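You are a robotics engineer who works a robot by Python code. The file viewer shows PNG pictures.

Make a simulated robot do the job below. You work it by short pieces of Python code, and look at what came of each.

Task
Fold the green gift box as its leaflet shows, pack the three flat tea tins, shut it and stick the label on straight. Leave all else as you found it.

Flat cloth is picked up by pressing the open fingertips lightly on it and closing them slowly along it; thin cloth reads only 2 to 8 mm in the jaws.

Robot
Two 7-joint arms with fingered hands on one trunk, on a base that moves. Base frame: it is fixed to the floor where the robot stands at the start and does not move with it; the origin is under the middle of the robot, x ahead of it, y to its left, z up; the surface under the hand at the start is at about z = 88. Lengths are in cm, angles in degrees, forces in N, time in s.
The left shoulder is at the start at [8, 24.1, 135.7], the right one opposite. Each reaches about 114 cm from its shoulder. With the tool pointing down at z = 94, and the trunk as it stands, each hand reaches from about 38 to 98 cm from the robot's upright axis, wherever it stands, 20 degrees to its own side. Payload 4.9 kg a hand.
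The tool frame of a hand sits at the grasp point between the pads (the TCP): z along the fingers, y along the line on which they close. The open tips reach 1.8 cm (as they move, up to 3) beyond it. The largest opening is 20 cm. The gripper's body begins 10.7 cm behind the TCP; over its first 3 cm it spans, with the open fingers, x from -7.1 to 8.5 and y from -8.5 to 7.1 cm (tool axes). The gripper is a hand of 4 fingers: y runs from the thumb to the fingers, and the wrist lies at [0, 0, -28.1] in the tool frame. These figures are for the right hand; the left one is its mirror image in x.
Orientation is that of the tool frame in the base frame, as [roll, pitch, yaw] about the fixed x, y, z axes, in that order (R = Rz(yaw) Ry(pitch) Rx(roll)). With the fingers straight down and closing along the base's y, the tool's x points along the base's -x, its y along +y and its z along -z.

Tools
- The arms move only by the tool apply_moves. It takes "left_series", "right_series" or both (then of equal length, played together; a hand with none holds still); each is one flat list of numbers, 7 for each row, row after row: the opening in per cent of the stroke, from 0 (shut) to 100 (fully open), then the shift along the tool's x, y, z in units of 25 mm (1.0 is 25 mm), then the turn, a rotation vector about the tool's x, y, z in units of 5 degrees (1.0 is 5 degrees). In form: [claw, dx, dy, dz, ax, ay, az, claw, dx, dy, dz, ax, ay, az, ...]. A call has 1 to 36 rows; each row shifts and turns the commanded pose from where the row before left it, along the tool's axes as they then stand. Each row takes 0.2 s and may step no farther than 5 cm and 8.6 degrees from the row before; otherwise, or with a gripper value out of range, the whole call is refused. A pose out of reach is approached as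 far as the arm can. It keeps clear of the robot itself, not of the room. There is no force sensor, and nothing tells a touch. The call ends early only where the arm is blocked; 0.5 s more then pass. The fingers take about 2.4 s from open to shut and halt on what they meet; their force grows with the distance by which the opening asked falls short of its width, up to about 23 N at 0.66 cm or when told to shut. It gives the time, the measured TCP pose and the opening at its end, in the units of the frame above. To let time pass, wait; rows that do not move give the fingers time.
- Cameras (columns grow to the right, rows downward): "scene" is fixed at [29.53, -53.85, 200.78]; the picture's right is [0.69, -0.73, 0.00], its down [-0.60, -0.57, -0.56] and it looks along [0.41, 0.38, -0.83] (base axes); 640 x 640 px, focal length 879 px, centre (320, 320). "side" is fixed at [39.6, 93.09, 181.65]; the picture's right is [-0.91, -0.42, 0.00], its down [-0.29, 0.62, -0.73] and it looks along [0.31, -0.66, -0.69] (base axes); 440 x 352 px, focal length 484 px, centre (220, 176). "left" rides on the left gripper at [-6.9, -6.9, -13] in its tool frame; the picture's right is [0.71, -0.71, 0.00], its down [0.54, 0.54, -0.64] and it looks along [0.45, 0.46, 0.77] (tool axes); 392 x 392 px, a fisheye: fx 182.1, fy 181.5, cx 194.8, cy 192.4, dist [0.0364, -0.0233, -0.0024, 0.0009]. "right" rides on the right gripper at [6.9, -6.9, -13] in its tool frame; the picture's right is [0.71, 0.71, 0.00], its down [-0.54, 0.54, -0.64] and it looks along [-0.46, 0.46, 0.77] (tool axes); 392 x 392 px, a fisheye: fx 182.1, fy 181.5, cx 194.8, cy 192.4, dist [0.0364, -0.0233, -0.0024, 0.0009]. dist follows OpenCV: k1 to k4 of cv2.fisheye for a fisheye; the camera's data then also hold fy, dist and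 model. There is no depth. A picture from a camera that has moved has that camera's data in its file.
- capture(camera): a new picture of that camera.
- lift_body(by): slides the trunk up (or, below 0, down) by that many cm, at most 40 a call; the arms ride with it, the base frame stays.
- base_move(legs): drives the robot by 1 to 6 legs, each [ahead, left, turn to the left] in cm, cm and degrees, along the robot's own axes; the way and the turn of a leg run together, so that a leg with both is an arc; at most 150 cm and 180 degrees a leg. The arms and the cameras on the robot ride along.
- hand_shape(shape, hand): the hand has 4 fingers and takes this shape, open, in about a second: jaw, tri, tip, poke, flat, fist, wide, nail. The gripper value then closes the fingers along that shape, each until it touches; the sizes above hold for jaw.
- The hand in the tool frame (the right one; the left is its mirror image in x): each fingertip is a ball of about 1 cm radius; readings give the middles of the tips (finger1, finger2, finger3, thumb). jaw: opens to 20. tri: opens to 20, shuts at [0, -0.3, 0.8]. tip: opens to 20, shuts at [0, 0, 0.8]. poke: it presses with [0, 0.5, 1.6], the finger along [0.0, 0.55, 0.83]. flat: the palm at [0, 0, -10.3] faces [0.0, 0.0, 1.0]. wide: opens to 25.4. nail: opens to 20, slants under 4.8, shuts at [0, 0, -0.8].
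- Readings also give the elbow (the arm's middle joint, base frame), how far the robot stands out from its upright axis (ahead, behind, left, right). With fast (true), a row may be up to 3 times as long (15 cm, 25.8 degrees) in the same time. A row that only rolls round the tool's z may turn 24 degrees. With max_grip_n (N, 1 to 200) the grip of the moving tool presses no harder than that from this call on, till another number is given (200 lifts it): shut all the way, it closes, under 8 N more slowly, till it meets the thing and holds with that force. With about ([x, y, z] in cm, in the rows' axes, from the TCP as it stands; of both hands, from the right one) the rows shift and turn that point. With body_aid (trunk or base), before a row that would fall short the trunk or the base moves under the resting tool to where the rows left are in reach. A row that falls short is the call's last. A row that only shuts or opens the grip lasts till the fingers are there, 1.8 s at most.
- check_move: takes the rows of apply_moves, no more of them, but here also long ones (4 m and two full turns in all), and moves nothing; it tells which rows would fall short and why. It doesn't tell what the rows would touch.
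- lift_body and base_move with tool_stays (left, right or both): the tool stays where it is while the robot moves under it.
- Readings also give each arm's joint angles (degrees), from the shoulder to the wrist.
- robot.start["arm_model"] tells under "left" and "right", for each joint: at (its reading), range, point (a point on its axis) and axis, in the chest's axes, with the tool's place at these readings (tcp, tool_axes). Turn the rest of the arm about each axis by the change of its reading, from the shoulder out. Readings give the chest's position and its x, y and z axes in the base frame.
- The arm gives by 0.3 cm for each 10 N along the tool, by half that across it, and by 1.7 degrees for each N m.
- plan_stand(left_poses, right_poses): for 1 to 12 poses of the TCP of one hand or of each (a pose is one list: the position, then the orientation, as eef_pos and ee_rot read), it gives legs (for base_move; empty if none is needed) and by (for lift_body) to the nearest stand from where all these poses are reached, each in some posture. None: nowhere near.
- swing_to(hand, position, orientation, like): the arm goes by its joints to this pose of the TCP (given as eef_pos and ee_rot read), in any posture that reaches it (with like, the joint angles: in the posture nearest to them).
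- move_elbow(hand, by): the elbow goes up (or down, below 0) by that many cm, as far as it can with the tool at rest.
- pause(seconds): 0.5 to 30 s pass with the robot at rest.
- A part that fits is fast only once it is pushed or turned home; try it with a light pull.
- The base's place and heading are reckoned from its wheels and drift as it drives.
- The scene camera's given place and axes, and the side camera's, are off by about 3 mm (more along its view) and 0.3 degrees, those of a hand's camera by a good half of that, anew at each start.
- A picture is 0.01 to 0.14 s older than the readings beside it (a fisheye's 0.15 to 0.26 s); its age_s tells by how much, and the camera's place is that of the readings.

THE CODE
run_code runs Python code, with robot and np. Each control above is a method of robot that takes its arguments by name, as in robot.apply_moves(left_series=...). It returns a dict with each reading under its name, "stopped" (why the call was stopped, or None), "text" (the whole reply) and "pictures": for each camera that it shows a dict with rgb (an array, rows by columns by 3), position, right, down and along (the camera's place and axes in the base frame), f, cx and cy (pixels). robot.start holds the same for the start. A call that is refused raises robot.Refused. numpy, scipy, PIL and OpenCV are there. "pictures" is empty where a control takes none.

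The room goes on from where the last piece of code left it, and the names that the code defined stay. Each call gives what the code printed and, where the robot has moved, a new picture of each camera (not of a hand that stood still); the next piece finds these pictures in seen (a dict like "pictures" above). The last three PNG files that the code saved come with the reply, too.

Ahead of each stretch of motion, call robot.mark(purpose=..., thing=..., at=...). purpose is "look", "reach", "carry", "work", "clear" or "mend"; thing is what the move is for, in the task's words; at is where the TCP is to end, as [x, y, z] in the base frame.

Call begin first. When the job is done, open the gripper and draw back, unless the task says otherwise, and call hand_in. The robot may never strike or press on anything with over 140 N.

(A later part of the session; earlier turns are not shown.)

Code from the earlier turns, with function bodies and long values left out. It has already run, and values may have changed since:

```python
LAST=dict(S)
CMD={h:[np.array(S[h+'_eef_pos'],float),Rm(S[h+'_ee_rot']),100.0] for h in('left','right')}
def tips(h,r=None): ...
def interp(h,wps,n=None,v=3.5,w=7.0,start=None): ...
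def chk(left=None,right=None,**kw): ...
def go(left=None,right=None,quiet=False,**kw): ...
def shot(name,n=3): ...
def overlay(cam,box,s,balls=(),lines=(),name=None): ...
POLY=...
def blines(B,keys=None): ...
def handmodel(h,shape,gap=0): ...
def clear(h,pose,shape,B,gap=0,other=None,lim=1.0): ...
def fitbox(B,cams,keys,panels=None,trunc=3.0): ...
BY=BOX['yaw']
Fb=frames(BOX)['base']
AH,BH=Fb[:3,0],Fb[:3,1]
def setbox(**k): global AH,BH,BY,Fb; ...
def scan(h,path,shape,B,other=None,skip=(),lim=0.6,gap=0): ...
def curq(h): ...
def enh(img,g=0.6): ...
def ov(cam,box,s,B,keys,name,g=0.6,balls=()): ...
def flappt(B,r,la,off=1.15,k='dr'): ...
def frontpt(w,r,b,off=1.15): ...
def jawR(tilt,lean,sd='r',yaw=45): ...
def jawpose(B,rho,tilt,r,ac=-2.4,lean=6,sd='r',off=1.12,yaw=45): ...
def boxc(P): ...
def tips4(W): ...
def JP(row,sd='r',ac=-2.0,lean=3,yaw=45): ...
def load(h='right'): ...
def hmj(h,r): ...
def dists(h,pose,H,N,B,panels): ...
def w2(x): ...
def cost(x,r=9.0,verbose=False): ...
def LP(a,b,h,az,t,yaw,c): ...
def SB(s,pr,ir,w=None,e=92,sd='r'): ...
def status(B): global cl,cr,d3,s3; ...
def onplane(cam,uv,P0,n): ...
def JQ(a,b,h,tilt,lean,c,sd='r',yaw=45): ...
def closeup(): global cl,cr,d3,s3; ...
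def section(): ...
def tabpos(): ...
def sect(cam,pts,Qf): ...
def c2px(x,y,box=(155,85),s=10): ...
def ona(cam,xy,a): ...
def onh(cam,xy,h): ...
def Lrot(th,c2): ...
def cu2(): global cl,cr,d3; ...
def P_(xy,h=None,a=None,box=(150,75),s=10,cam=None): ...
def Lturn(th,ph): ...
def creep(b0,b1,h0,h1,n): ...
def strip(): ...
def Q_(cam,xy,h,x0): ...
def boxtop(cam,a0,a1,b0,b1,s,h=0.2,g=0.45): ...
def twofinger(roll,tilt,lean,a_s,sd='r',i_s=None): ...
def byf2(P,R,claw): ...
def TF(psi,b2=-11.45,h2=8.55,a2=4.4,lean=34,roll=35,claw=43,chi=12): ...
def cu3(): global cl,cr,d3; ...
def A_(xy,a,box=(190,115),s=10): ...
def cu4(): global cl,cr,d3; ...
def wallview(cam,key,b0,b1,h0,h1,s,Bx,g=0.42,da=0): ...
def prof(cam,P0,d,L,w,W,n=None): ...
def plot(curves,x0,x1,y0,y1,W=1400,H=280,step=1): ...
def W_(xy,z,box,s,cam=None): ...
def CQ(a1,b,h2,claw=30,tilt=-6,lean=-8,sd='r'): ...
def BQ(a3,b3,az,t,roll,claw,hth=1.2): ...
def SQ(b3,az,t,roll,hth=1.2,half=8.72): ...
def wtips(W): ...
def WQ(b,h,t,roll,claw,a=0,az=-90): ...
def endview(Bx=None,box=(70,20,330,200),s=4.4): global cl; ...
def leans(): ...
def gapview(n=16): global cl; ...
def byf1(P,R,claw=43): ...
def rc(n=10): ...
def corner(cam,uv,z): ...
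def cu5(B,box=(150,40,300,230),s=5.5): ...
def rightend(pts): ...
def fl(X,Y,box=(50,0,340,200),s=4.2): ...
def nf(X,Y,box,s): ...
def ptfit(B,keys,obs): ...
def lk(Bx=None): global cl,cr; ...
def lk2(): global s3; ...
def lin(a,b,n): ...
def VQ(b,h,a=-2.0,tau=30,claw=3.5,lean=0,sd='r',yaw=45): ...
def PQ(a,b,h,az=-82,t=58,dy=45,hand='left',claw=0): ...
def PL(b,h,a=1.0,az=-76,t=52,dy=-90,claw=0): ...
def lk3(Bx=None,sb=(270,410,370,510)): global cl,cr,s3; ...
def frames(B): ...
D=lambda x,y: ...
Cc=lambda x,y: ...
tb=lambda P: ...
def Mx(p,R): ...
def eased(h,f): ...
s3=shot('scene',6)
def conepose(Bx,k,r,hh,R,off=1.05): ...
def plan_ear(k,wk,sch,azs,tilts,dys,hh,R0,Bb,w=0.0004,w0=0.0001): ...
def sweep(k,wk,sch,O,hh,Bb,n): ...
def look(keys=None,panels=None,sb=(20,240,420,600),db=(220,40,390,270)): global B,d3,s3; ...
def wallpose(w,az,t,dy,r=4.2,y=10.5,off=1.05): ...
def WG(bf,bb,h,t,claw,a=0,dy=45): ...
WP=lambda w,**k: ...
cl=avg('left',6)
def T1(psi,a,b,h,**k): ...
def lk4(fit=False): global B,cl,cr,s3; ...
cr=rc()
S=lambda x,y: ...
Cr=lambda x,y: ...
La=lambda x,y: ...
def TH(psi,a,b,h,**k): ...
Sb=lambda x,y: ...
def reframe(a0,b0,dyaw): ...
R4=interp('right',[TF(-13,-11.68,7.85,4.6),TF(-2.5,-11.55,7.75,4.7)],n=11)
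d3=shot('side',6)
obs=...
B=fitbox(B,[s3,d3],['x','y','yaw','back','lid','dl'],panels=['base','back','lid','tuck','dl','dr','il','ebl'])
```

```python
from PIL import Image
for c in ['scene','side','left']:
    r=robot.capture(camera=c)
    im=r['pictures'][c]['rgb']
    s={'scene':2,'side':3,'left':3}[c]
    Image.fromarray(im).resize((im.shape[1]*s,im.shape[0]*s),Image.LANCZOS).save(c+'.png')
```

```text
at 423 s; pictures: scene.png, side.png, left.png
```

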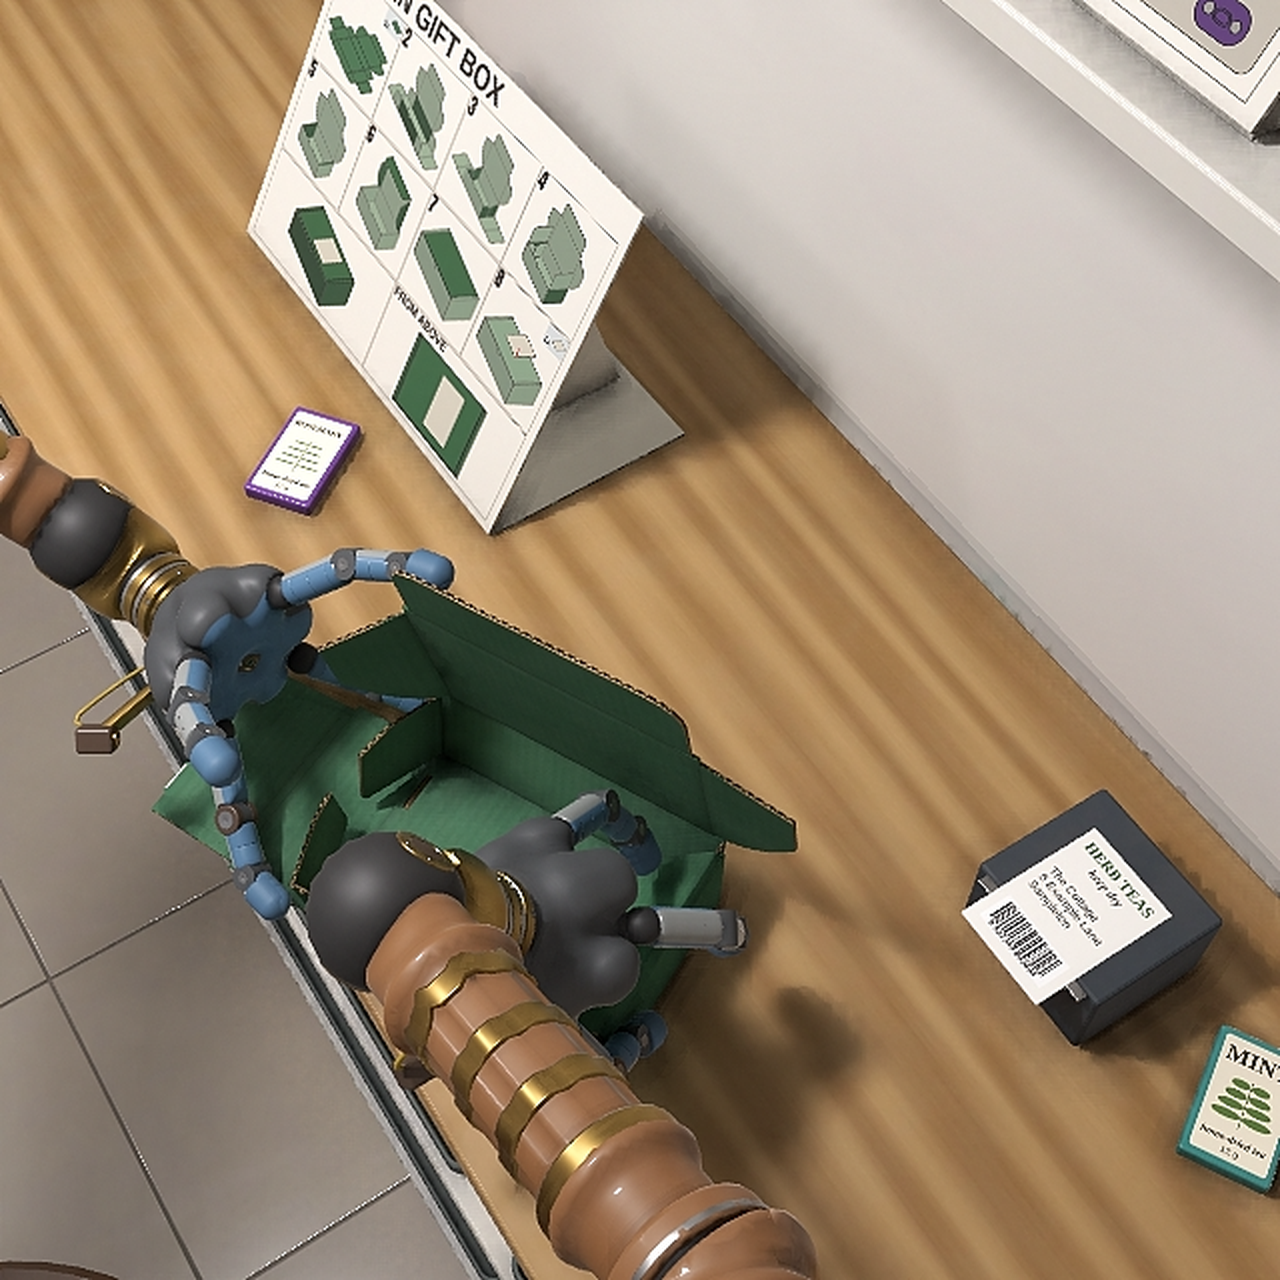

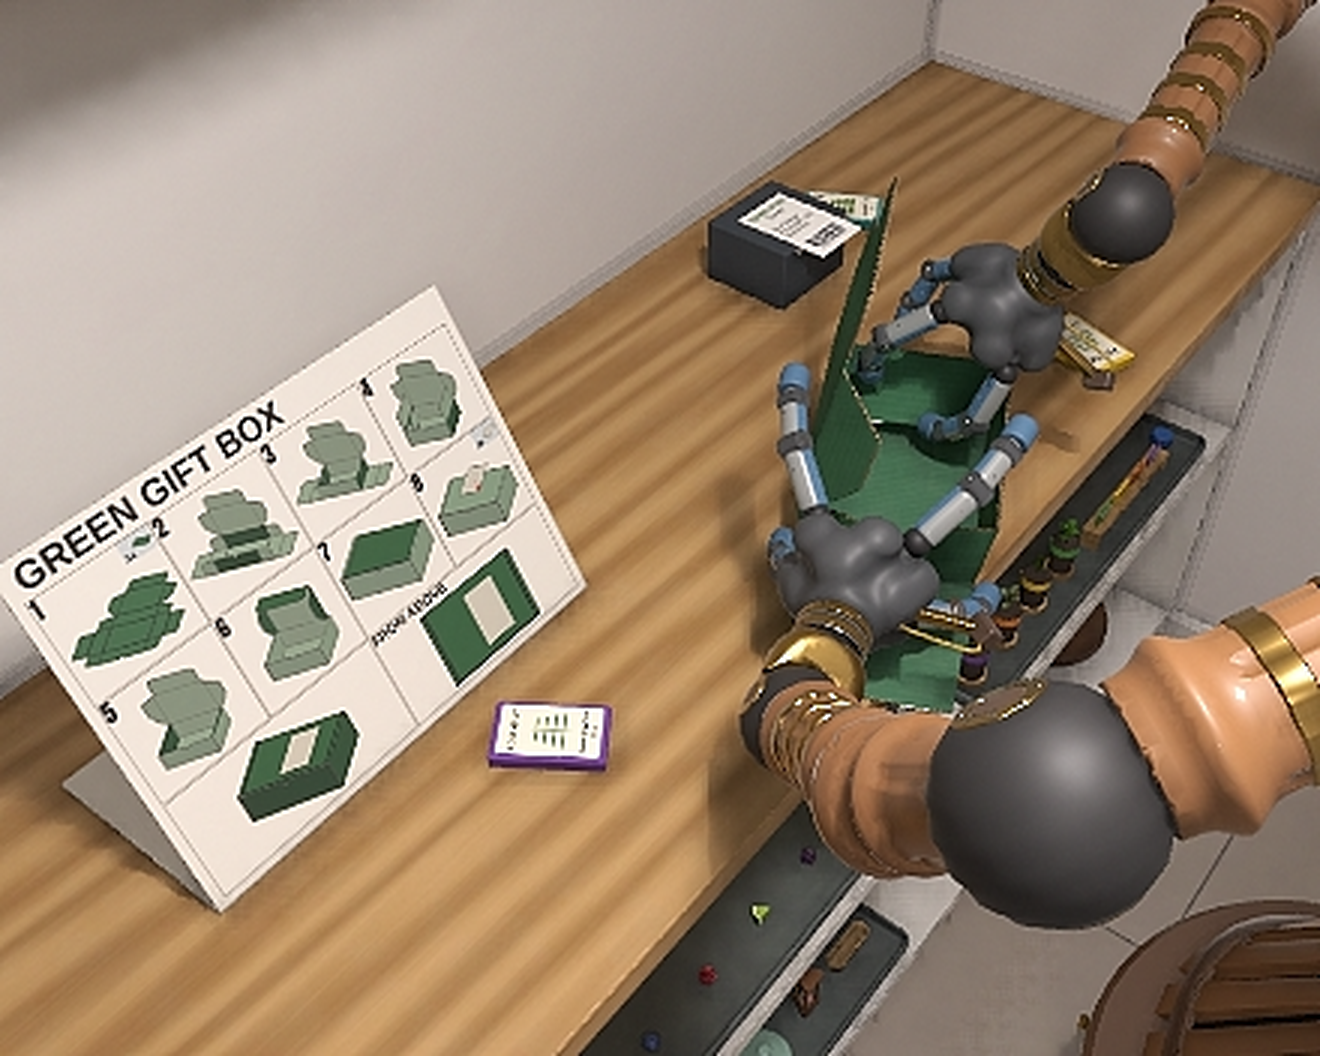

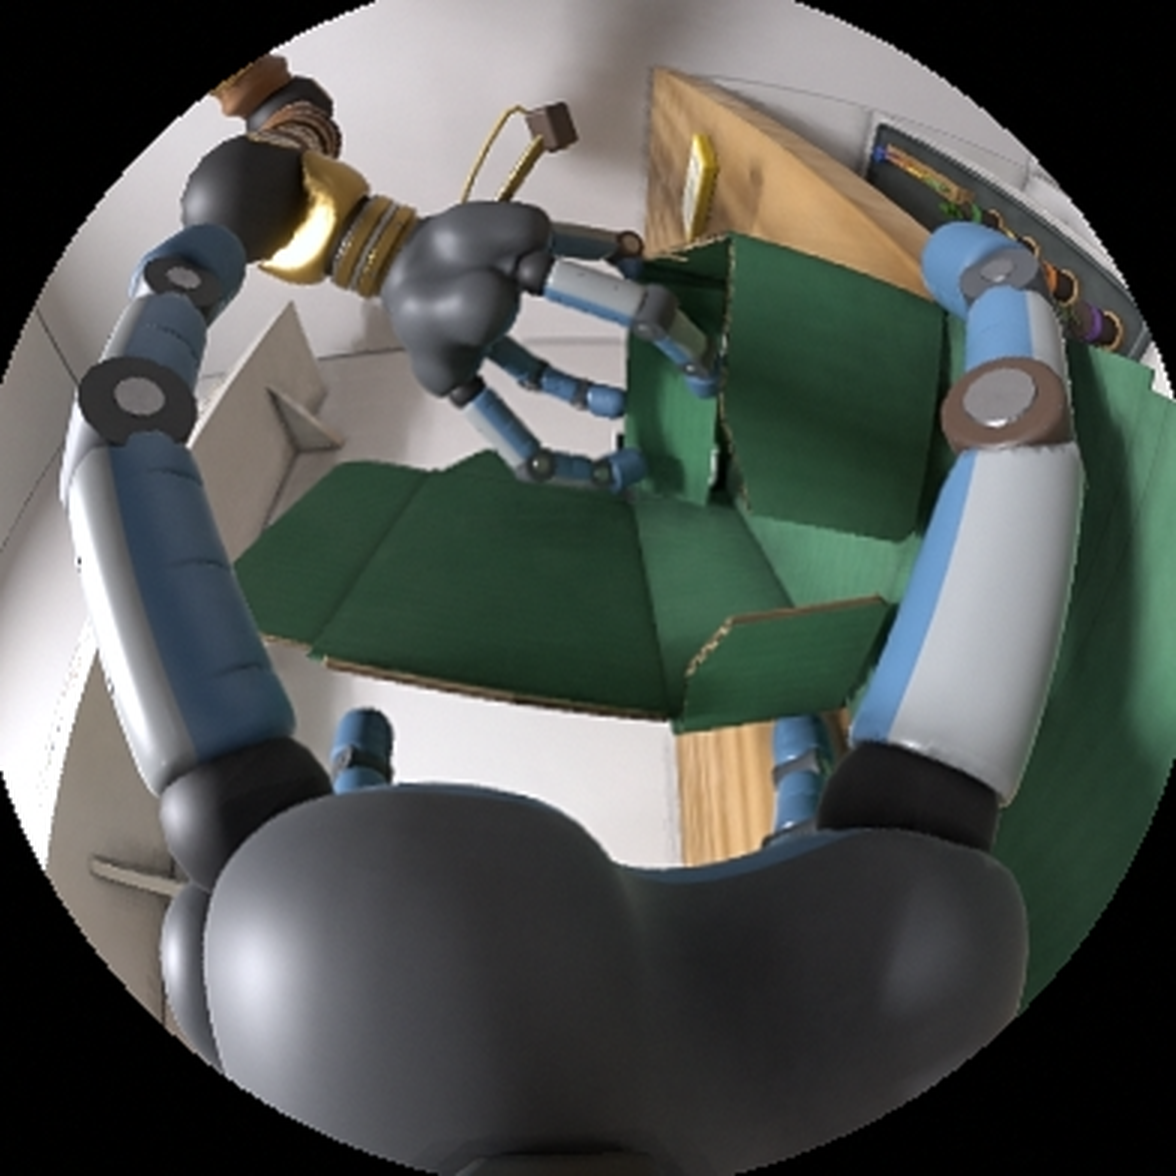

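```python
np.set_printoptions(precision=2,suppress=True,linewidth=170)
W=WG(10.4,10.4,3.7,90,95)
print(type(W),len(W),W[0],W[2]); print(wtips(W))
print('cmd L',wtips(CMD['left']))
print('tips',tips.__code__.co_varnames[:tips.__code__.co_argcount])
Bu=dict(B); Bu.update(front=89,back=89)
print('R now',clear('right',CMD['right'],'jaw',B,gap=8.6,lim=1.5))
print('R upright',clear('right',CMD['right'],'jaw',Bu,gap=8.6,lim=1.5))
print('L',clear('left',W,'wide',Bu,gap=24,lim=1.5))
hm=handmodel('right','jaw',8.6); print(type(hm),len(hm)); print(hm)
print(AH,BH,Fb, BY)
print(LAST.keys() if hasattr(LAST,'keys') else LAST)
```

```text
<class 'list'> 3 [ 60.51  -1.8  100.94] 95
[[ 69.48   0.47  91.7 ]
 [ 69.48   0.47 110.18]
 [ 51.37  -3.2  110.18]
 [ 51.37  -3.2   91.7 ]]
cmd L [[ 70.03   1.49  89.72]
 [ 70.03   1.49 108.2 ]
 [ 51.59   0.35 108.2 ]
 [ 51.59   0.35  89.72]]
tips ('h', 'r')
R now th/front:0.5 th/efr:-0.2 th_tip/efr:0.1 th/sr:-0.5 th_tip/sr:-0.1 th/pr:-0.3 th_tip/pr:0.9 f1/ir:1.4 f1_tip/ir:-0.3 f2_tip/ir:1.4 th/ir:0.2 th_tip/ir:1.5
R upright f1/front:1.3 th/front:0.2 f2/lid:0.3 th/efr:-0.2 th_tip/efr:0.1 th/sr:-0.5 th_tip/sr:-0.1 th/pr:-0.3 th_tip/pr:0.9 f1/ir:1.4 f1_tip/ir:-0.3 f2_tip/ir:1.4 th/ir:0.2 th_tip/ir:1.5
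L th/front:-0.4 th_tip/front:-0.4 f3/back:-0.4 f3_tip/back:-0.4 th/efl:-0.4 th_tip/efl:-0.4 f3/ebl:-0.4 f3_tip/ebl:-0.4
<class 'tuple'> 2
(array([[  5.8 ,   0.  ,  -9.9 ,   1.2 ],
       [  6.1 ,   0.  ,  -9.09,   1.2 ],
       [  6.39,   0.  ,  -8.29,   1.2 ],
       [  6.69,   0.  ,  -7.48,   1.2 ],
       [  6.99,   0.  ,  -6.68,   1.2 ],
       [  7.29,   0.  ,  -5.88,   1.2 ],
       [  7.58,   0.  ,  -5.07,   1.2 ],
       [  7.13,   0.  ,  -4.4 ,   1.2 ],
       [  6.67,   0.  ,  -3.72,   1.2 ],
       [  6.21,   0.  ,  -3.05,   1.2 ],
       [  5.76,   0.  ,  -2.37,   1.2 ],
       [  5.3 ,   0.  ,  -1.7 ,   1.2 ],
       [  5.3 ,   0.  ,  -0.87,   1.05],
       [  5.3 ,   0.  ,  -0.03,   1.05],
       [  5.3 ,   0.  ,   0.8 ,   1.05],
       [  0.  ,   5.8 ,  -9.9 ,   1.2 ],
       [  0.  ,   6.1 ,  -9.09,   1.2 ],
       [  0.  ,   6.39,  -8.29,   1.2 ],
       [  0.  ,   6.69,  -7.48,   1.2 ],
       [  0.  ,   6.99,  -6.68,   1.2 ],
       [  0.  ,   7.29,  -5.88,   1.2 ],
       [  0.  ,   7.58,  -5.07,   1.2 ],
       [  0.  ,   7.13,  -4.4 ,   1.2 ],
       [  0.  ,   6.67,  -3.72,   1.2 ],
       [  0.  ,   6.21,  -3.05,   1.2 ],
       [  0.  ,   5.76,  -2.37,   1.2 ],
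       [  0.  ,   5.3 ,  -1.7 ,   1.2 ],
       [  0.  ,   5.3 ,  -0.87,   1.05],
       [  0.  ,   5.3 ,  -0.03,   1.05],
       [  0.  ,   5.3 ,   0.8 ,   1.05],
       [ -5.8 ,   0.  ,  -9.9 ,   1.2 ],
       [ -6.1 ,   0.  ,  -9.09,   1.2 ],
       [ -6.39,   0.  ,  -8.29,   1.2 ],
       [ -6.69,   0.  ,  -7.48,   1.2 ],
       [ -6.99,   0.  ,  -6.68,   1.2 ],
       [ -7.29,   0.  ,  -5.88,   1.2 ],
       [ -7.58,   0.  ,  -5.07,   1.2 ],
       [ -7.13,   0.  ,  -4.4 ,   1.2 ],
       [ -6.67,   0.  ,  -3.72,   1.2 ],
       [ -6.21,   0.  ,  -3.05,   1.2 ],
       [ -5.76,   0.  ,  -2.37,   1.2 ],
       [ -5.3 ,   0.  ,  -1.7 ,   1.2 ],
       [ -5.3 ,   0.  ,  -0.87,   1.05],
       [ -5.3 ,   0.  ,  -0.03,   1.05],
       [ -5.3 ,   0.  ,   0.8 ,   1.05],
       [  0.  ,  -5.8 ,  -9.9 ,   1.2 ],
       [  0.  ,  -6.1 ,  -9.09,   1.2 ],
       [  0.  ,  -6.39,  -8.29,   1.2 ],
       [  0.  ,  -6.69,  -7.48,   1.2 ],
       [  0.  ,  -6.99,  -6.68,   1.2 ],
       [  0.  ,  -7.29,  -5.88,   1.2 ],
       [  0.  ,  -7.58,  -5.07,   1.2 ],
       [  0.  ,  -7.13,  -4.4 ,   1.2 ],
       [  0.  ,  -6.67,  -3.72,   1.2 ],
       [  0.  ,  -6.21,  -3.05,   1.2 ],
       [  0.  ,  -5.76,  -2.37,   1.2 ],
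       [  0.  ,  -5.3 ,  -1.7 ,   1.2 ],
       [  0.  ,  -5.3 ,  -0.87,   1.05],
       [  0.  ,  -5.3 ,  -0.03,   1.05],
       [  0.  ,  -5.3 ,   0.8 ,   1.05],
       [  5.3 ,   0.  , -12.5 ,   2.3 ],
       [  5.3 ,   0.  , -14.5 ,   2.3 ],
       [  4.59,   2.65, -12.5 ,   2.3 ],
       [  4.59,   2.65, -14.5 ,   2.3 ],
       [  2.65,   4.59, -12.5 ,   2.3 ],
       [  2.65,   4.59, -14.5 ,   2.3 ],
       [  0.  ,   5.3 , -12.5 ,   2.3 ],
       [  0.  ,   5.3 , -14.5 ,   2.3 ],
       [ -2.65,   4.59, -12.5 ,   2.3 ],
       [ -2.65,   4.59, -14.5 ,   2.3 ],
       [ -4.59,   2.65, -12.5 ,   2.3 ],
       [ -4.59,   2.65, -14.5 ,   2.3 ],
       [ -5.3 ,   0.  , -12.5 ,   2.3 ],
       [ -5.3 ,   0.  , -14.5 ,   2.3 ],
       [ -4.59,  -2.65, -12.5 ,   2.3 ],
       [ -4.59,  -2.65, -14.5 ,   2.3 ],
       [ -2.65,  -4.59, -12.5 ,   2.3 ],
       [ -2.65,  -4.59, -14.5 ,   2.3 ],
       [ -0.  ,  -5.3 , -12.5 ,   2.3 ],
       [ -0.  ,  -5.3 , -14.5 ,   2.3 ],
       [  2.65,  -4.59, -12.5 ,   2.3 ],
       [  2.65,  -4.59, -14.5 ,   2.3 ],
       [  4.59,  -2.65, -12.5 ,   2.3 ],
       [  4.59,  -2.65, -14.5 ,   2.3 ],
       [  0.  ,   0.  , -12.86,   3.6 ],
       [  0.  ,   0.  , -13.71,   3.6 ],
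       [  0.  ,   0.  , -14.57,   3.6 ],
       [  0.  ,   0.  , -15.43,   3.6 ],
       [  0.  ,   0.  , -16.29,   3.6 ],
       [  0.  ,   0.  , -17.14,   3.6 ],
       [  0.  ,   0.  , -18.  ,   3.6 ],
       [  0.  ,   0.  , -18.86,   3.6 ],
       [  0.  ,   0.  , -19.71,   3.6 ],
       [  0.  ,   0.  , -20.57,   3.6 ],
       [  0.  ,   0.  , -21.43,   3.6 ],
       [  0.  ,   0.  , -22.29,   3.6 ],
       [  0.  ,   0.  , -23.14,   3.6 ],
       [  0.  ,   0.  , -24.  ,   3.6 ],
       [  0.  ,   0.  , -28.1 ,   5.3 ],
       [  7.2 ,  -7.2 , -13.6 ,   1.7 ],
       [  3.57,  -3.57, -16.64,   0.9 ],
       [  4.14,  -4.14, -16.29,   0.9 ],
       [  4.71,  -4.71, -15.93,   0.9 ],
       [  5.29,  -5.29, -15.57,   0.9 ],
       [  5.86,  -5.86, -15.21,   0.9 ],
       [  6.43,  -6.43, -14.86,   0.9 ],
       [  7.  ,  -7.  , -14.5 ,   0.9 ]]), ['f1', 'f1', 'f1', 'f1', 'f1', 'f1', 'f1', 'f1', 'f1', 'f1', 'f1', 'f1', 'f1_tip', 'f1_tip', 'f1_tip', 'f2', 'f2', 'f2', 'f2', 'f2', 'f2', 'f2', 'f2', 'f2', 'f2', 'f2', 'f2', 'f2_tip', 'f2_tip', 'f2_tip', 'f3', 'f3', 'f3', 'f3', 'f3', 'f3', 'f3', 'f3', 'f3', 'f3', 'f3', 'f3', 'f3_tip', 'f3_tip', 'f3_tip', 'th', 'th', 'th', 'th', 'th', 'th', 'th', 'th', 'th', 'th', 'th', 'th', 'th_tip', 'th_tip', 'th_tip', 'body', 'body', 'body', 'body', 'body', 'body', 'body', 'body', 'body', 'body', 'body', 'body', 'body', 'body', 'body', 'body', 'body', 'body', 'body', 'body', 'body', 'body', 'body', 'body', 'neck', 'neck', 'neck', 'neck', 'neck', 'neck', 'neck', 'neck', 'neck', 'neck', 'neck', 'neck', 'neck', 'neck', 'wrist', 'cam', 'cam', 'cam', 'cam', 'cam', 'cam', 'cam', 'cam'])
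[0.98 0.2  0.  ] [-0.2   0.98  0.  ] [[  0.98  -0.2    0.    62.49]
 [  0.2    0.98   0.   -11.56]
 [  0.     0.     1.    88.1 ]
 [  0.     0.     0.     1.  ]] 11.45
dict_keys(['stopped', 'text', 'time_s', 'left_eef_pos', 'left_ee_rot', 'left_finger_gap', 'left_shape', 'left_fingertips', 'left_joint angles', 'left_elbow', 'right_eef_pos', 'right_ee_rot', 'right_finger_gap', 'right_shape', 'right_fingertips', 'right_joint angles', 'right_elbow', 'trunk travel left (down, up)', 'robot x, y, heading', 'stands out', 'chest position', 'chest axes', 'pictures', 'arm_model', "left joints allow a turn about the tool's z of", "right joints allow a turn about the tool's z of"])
at 423 s; pictures: none, as the robot has not moved
```

```python
def wb(W): return np.array([boxc(p) for p in wtips(W)])[[0,3]]
w1=WG(13.8,11.3,2.6,90,100); w2=WG(11.2,10.6,3.5,90,100); w3=WG(10.4,10.4,3.7,90,100)
for w in (w1,w2,w3): print(wb(w).round(2).tolist())
import dis
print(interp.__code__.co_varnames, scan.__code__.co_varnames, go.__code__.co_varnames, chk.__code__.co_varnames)
PLa=interp('left',[w1,w1,w2,w3],n=[3,1,3,2]) if True else None
print(len(PLa)); 
for p in PLa: print(wb(p).round(2).tolist(),p[2])
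print(scan('left',PLa,'wide',B,gap=25.4,lim=0.3))
```

```text
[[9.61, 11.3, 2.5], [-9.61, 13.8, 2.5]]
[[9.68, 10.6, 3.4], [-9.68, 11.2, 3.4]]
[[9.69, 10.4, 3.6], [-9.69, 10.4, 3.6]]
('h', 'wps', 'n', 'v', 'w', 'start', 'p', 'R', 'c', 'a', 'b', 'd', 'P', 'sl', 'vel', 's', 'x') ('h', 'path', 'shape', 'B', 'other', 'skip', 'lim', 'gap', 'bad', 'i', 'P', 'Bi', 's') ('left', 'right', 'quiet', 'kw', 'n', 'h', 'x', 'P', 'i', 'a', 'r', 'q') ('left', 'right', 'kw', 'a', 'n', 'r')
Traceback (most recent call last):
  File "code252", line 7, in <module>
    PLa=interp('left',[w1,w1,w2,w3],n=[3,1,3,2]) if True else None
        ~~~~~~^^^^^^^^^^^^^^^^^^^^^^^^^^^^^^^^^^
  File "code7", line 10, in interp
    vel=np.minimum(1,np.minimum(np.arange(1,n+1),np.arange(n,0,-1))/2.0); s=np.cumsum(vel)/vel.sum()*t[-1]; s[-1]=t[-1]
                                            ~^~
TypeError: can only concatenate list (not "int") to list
at 423 s; pictures: none, as the robot has not moved
```

```python
def seg(h,items,start=None):
    """items: list of (pose,n); linear steps, claw set at once"""
    from scipy.spatial.transform import Rotation as Ro, Slerp
    cur=start if start is not None else CMD[h]
    out=[]
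    for W,n in items:
        sl=Slerp([0,1],Ro.from_matrix([cur[1],W[1]]))
        for i in range(1,n+1):
            s=i/n
            out.append([cur[0]*(1-s)+W[0]*s, sl(s).as_matrix(), W[2]])
        cur=W
    return out
PLa=seg('left',[(w1,4),(w2,3),(w3,2)])
for p in PLa: print(wb(p).round(2).tolist(),p[2])
print(scan('left',PLa,'wide',B,gap=25.4,lim=0.3))
print(chk(left=PLa))
print(LAST['left_fingertips'],LAST['left_finger_gap'])
```

```text
[[10.27, 11.62, 1.5], [-8.92, 14.24, 1.5]] 100
[[10.05, 11.51, 1.84], [-9.15, 14.1, 1.84]] 100
[[9.83, 11.41, 2.17], [-9.38, 13.95, 2.17]] 100
[[9.61, 11.3, 2.5], [-9.61, 13.8, 2.5]] 100
[[9.64, 11.07, 2.8], [-9.64, 12.94, 2.8]] 100
[[9.67, 10.83, 3.1], [-9.67, 12.07, 3.1]] 100
[[9.68, 10.6, 3.4], [-9.68, 11.2, 3.4]] 100
[[9.69, 10.5, 3.5], [-9.69, 10.8, 3.5]] 100
[[9.69, 10.4, 3.6], [-9.69, 10.4, 3.6]] 100
3 [ 60.1  -0.2 100.3] f3_tip/back:0.0 f3_tip/ebl:0.0
4 [ 60.2  -0.7 100.6] f3/back:0.3 f3_tip/back:-0.1 f3/ebl:0.3 f3_tip/ebl:-0.1
5 [ 60.3  -1.3 100.9] f3/back:0.0 f3_tip/back:-0.3 f3/ebl:-0.0 f3_tip/ebl:-0.3
6 [ 60.5  -1.8 101.2] th/front:0.3 th_tip/front:-0.0 f3/back:-0.3 f3_tip/back:-0.5 th/efl:0.3 th_tip/efl:-0.0 f3/ebl:-0.3 f3_tip/ebl:-0.5
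7 [ 60.5  -2.  101.3] th/front:-0.1 th_tip/front:-0.3 f3/back:-0.4 f3_tip/back:-0.6 th/efl:-0.1 th_tip/efl:-0.3 f3/ebl:-0.4 f3_tip/ebl:-0.6
8 [ 60.6  -2.3 101.4] th/front:-0.5 th_tip/front:-0.4 f3/back:-0.5 f3_tip/back:-0.7 th/efl:-0.5 th_tip/efl:-0.4 f3/ebl:-0.5 f3_tip/ebl:-0.7
True
every row is in reach
left fingertips at the last pose, as now bent (base frame): [[51.3, -3.7, 110.7], [69.4, 0.0, 110.6], [69.4, 0.0, 92.3], [51.3, -3.6, 92.2]]
{'stopped': None, 'text': 'every row is in reach\nleft fingertips at the last pose, as now bent (base frame): [[51.3, -3.7, 110.7], [69.4, 0.0, 110.6], [69.4, 0.0, 92.3], [51.3, -3.6, 92.2]]', 'every row is in reach': '', 'left fingertips at the last pose, as now bent (base frame)': [[51.3, -3.7, 110.7], [69.4, 0.0, 110.6], [69.4, 0.0, 92.3], [51.3, -3.6, 92.2]], 'pictures': {}}
[[-13.14, 0.06, -0.52], [0.05, 13.04, -0.61], [12.99, -0.03, -0.51], [0.02, -13.12, -0.61]] 24.07
at 423 s; pictures: scene, side
```

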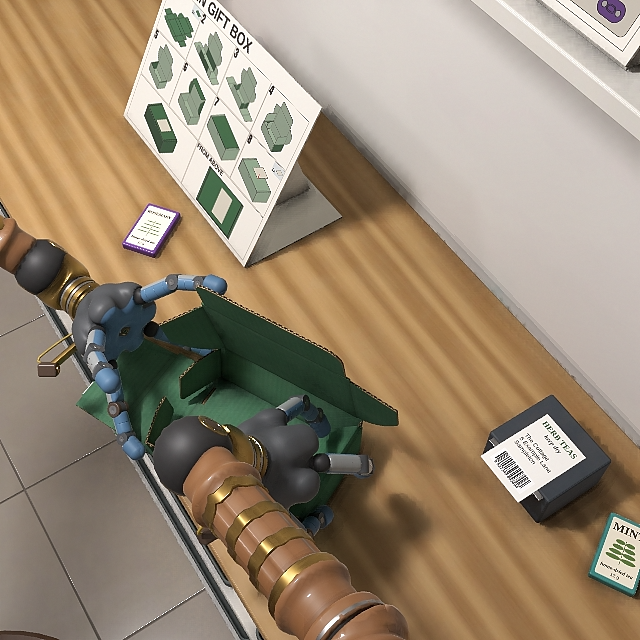

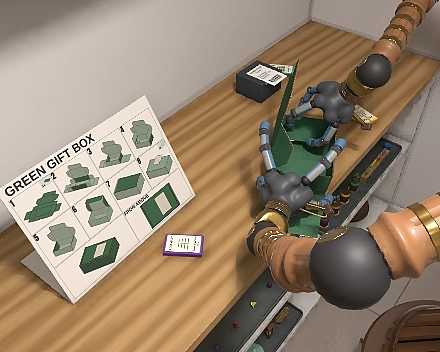

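```python
robot.mark(purpose="mend",thing="front and back walls of the green gift box",at=[float(v) for v in w3[0]])
go(left=PLa)
lk4()
```

```text
t 425.3 stopped None
left wide p [ 60.33  -2.29 101.56] err [-0.28 -0.    0.17] rerr [ 0.16 -0.07  0.11] gap 25.3 q [50.1, 68.2, -130.0, 95.6, 32.6, 36.7, 66.4] elb [36.58, 52.78, 126.9]
   tips tool [[-13.75, 0.07, -0.78], [0.03, 13.7, -0.91], [13.67, -0.01, -0.97], [0.02, -13.75, -1.16]]
   tips base [[50.68, -3.49, 111.32], [69.65, 0.52, 111.25], [69.61, 0.62, 91.91], [50.6, -3.07, 91.81]]
L [[9.4, 10.53, 3.81], [-9.97, 10.68, 3.71]]
R [[-1.34, -5.77, 3.87], [4.64, -7.44, 7.97], [2.49, -14.57, 8.6], [-3.62, -12.91, 4.4]] cmd [[-1.23, -6.1, 3.52], [4.81, -7.71, 7.65]]
at 425 s; pictures: scene, left, side, a.png, c.png, b.png
```

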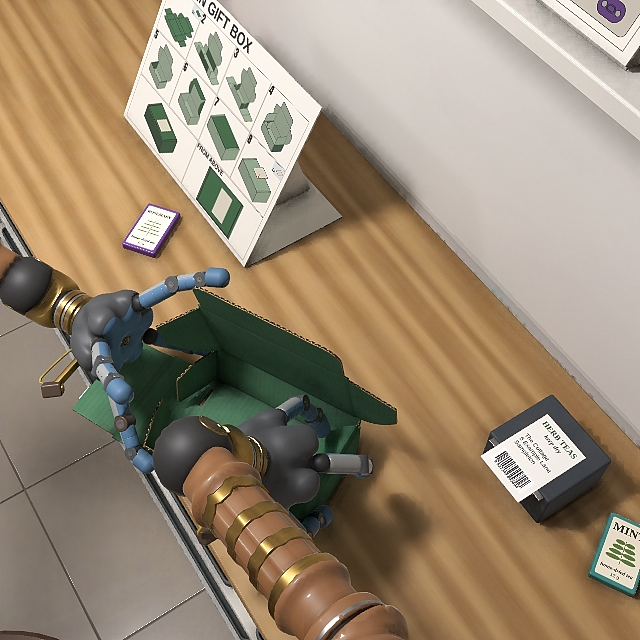

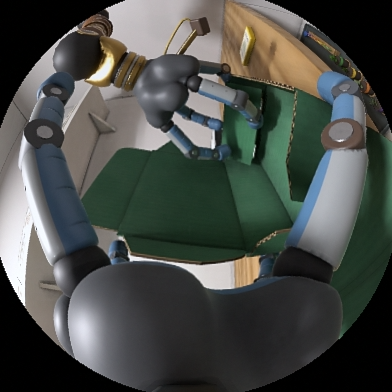

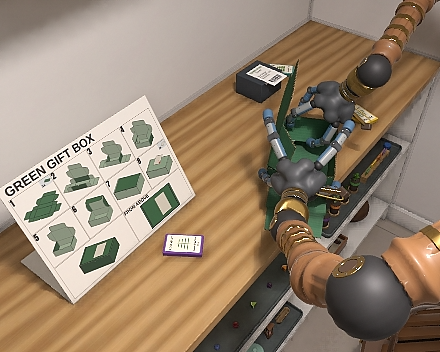

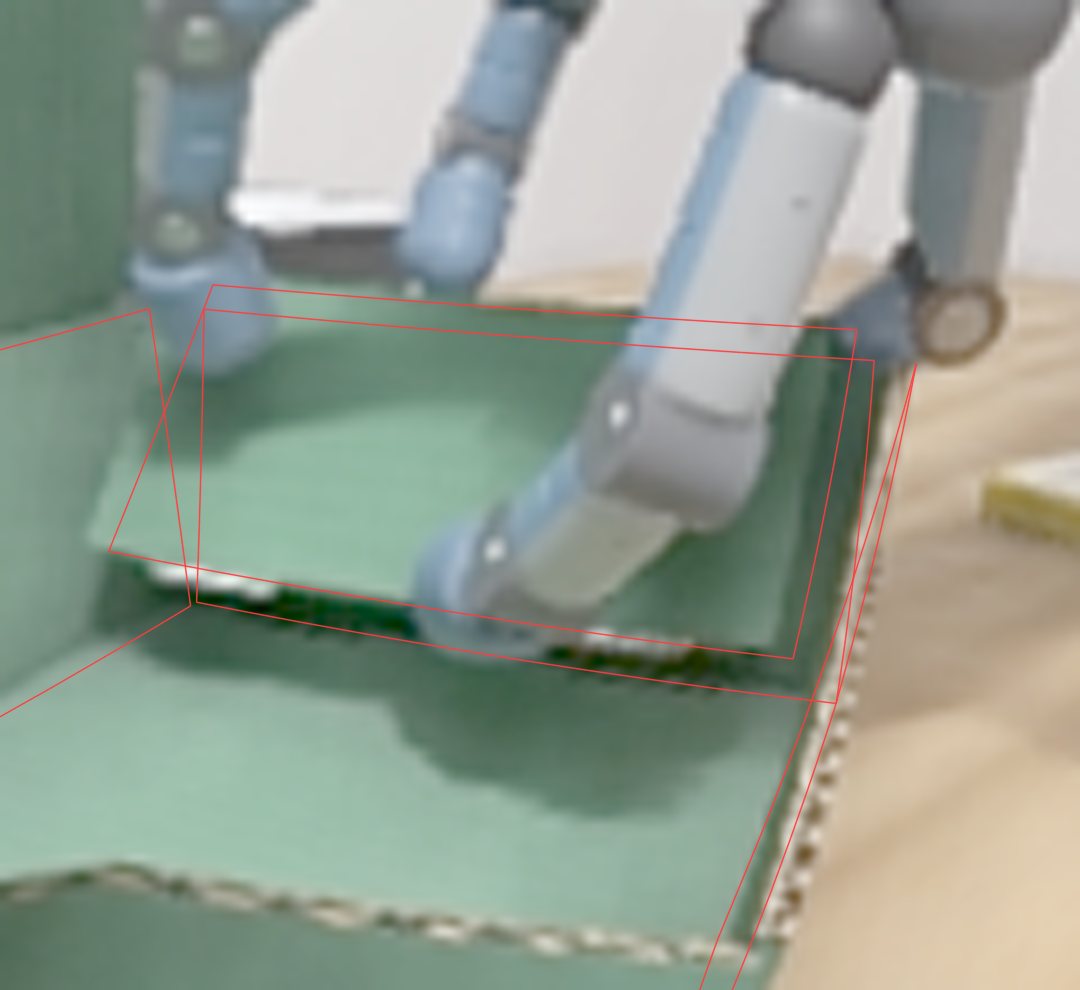

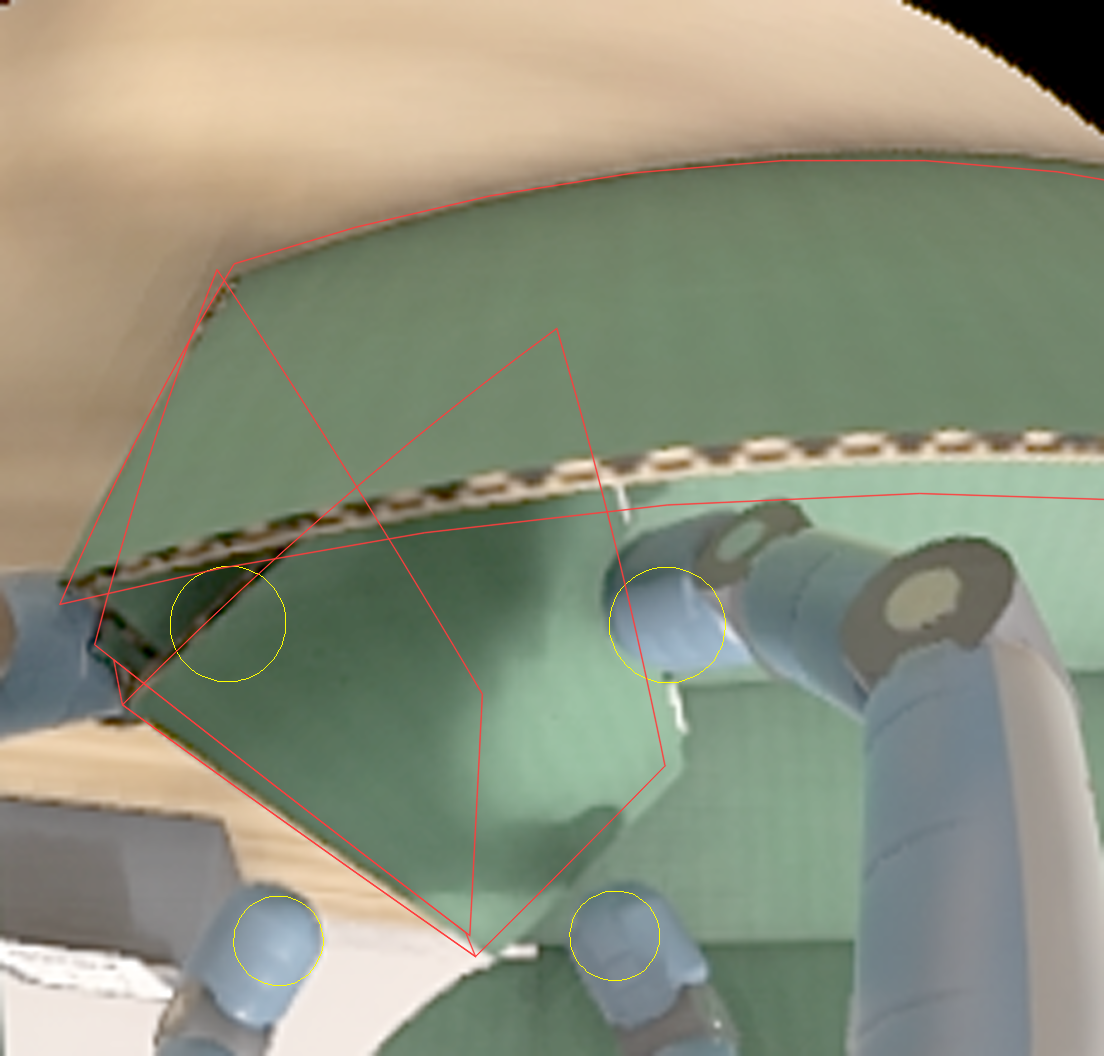

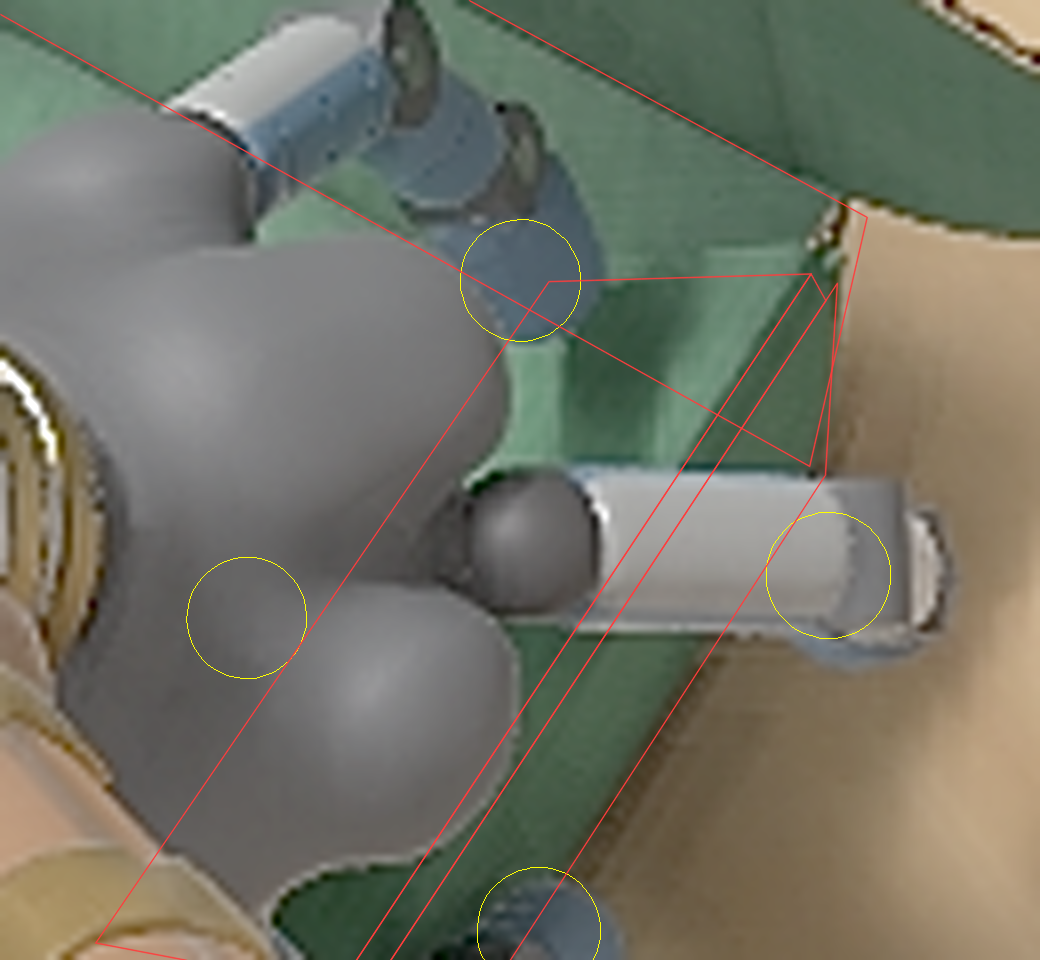

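```python
print(POLY.keys()); print(POLY['front'],POLY['back'],POLY['sr'],POLY['pr'],POLY['ir'],POLY['base'] if 'base' in POLY else None)
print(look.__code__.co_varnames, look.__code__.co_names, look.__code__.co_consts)
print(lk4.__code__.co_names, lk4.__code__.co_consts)
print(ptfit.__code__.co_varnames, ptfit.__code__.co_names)
print(La(0,0),La(1080,990),Cr(0,0),Cr(1104,1056),Sb(0,0),Sb(1040,960))
```

```text
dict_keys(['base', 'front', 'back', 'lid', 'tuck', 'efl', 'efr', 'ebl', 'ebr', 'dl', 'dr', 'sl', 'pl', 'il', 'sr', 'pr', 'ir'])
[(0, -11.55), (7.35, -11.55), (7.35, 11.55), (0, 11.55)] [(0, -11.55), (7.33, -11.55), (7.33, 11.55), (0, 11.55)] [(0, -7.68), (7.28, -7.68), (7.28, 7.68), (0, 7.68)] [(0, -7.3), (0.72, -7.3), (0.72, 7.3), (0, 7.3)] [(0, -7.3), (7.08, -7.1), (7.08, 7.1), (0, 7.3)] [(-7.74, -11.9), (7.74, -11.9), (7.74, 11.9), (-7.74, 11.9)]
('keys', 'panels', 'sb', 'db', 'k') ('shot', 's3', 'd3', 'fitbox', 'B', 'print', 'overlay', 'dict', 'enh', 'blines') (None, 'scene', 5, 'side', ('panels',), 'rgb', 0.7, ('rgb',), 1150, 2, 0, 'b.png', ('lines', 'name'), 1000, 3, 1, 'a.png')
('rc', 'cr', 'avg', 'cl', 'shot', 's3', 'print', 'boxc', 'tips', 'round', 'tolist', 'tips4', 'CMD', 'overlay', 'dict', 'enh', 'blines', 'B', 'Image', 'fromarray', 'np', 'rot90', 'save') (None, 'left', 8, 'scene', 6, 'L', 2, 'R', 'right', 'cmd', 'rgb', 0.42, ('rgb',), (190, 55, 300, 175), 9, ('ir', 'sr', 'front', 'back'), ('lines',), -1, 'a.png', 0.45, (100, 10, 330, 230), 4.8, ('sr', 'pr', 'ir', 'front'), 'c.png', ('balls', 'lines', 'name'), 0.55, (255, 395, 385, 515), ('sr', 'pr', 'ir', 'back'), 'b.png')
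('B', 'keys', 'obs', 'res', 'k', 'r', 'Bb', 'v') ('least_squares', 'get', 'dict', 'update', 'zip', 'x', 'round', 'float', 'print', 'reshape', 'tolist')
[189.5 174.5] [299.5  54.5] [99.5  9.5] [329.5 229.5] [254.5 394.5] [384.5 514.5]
at 425 s; pictures: none, as the robot has not moved
```

```python
Fr=frames(B)
def ppt(B,k,pt):
    F=frames(B)[k]; return (F@np.array([pt[0],pt[1],0,1]))[:3]
for k in ['front','back','sr','pr','ir','lid','dl','dr','tuck','efl','ebl','sl','il']:
    print(k,[ (p,boxc(ppt(B,k,p)).round(1).tolist()) for p in POLY[k]])
s3=shot('scene',6); d3=shot('side',6); cl=shot('left',6); cr=shot('right',6)
overlay(dict(s3,rgb=enh(s3['rgb'],0.7)),(40,260,410,560),3,lines=blines(B),name='a.png')
overlay(dict(cl,rgb=enh(cl['rgb'],0.5)),(60,40,340,290),4,lines=blines(B),name='b.png')
overlay(dict(cr,rgb=enh(cr['rgb'],0.5)),(0,0,392,392),3,lines=blines(B),name='c.png')
```

```text
front [((0, -11.55), [-7.7, 11.6, 0.0]), ((7.35, -11.55), [-8.6, 11.6, 7.3]), ((7.35, 11.55), [-8.6, -11.5, 7.3]), ((0, 11.55), [-7.7, -11.6, 0.0])]
back [((0, -11.55), [7.7, -11.6, 0.0]), ((7.33, -11.55), [9.0, -11.6, 7.2]), ((7.33, 11.55), [9.0, 11.6, 7.2]), ((0, 11.55), [7.7, 11.6, 0.0])]
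sr [((0, -7.68), [-7.7, -11.9, 0.0]), ((7.28, -7.68), [-7.7, -11.8, 7.3]), ((7.28, 7.68), [7.7, -11.8, 7.3]), ((0, 7.68), [7.7, -11.9, 0.0])]
pr [((0, -7.3), [-7.3, -11.8, 7.3]), ((0.72, -7.3), [-7.3, -11.4, 7.9]), ((0.72, 7.3), [7.3, -11.4, 7.9]), ((0, 7.3), [7.3, -11.8, 7.3])]
ir [((0, -7.3), [-7.3, -11.4, 7.9]), ((7.08, -7.1), [-7.1, -6.5, 2.8]), ((7.08, 7.1), [7.1, -6.5, 2.8]), ((0, 7.3), [7.3, -11.4, 7.9])]
lid [((0, -10.8), [9.0, -10.8, 7.2]), ((15.07, -10.8), [5.8, -10.8, 21.9]), ((15.07, 10.8), [5.8, 10.8, 21.9]), ((0, 10.8), [9.0, 10.8, 7.2])]
dl [((0, -14.55), [5.9, 10.8, 21.4]), ((6.4, -12.05), [2.0, 15.3, 18.0]), ((6.4, -6.9), [3.1, 15.3, 12.9]), ((5.7, -5.2), [4.0, 14.8, 11.4]), ((4.4, -3.3), [5.3, 13.9, 9.7]), ((2.6, -1.4), [6.9, 12.6, 8.1]), ((1.3, -0.45), [8.0, 11.7, 7.4]), ((0, -0.25), [9.0, 10.8, 7.4])]
dr [((0, 0.25), [9.0, -10.8, 7.4]), ((1.3, 0.45), [9.0, -12.1, 7.6]), ((2.6, 1.4), [8.9, -13.4, 8.6]), ((4.4, 3.3), [8.5, -15.2, 10.4]), ((5.7, 5.2), [8.2, -16.5, 12.3]), ((6.4, 6.9), [7.9, -17.2, 14.0]), ((6.4, 12.05), [6.8, -17.2, 19.0]), ((0, 14.55), [5.9, -10.8, 21.4])]
tuck [((0, -10.3), [5.8, -10.3, 21.9]), ((5, -10.3), [4.7, -10.3, 26.8]), ((6.3, -9.7), [4.4, -9.7, 28.0]), ((6.73, -8.5), [4.4, -8.5, 28.5]), ((6.73, 8.5), [4.4, 8.5, 28.5]), ((6.3, 9.7), [4.4, 9.7, 28.0]), ((5, 10.3), [4.7, 10.3, 26.8]), ((0, 10.3), [5.8, 10.3, 21.9])]
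efl [((0, np.float64(0.3)), [-7.7, 11.6, 0.3]), ((6.75, np.float64(0.3)), [-1.2, 13.2, 1.1]), ((7.2, np.float64(0.8)), [-0.8, 13.3, 1.6]), ((7.2, np.float64(5.6)), [-1.4, 13.3, 6.4]), ((4.8, np.float64(6.78)), [-3.9, 12.7, 7.3]), ((0, np.float64(7.05)), [-8.5, 11.6, 7.0])]
ebl [((0, np.float64(-7.05)), [9.0, 11.5, 6.9]), ((4.8, np.float64(-6.78)), [4.4, 12.9, 7.5]), ((7.2, np.float64(-5.6)), [1.9, 13.5, 6.8]), ((7.2, np.float64(-0.8)), [1.0, 13.5, 2.1]), ((6.75, np.float64(-0.3)), [1.4, 13.4, 1.5]), ((0, np.float64(-0.3)), [7.7, 11.6, 0.3])]
sl [((0, -7.68), [7.7, 11.9, 0.0]), ((7.28, -7.68), [7.7, 19.2, 0.0]), ((7.28, 7.68), [-7.7, 19.2, 0.0]), ((0, 7.68), [-7.7, 11.9, 0.0])]
il [((0, -7.3), [7.3, 19.9, 0.0]), ((7.08, -7.1), [7.1, 27.0, 0.0]), ((7.08, 7.1), [-7.1, 27.0, 0.0]), ((0, 7.3), [-7.3, 19.9, 0.0])]
at 425 s; pictures: a.png, b.png, c.png
```

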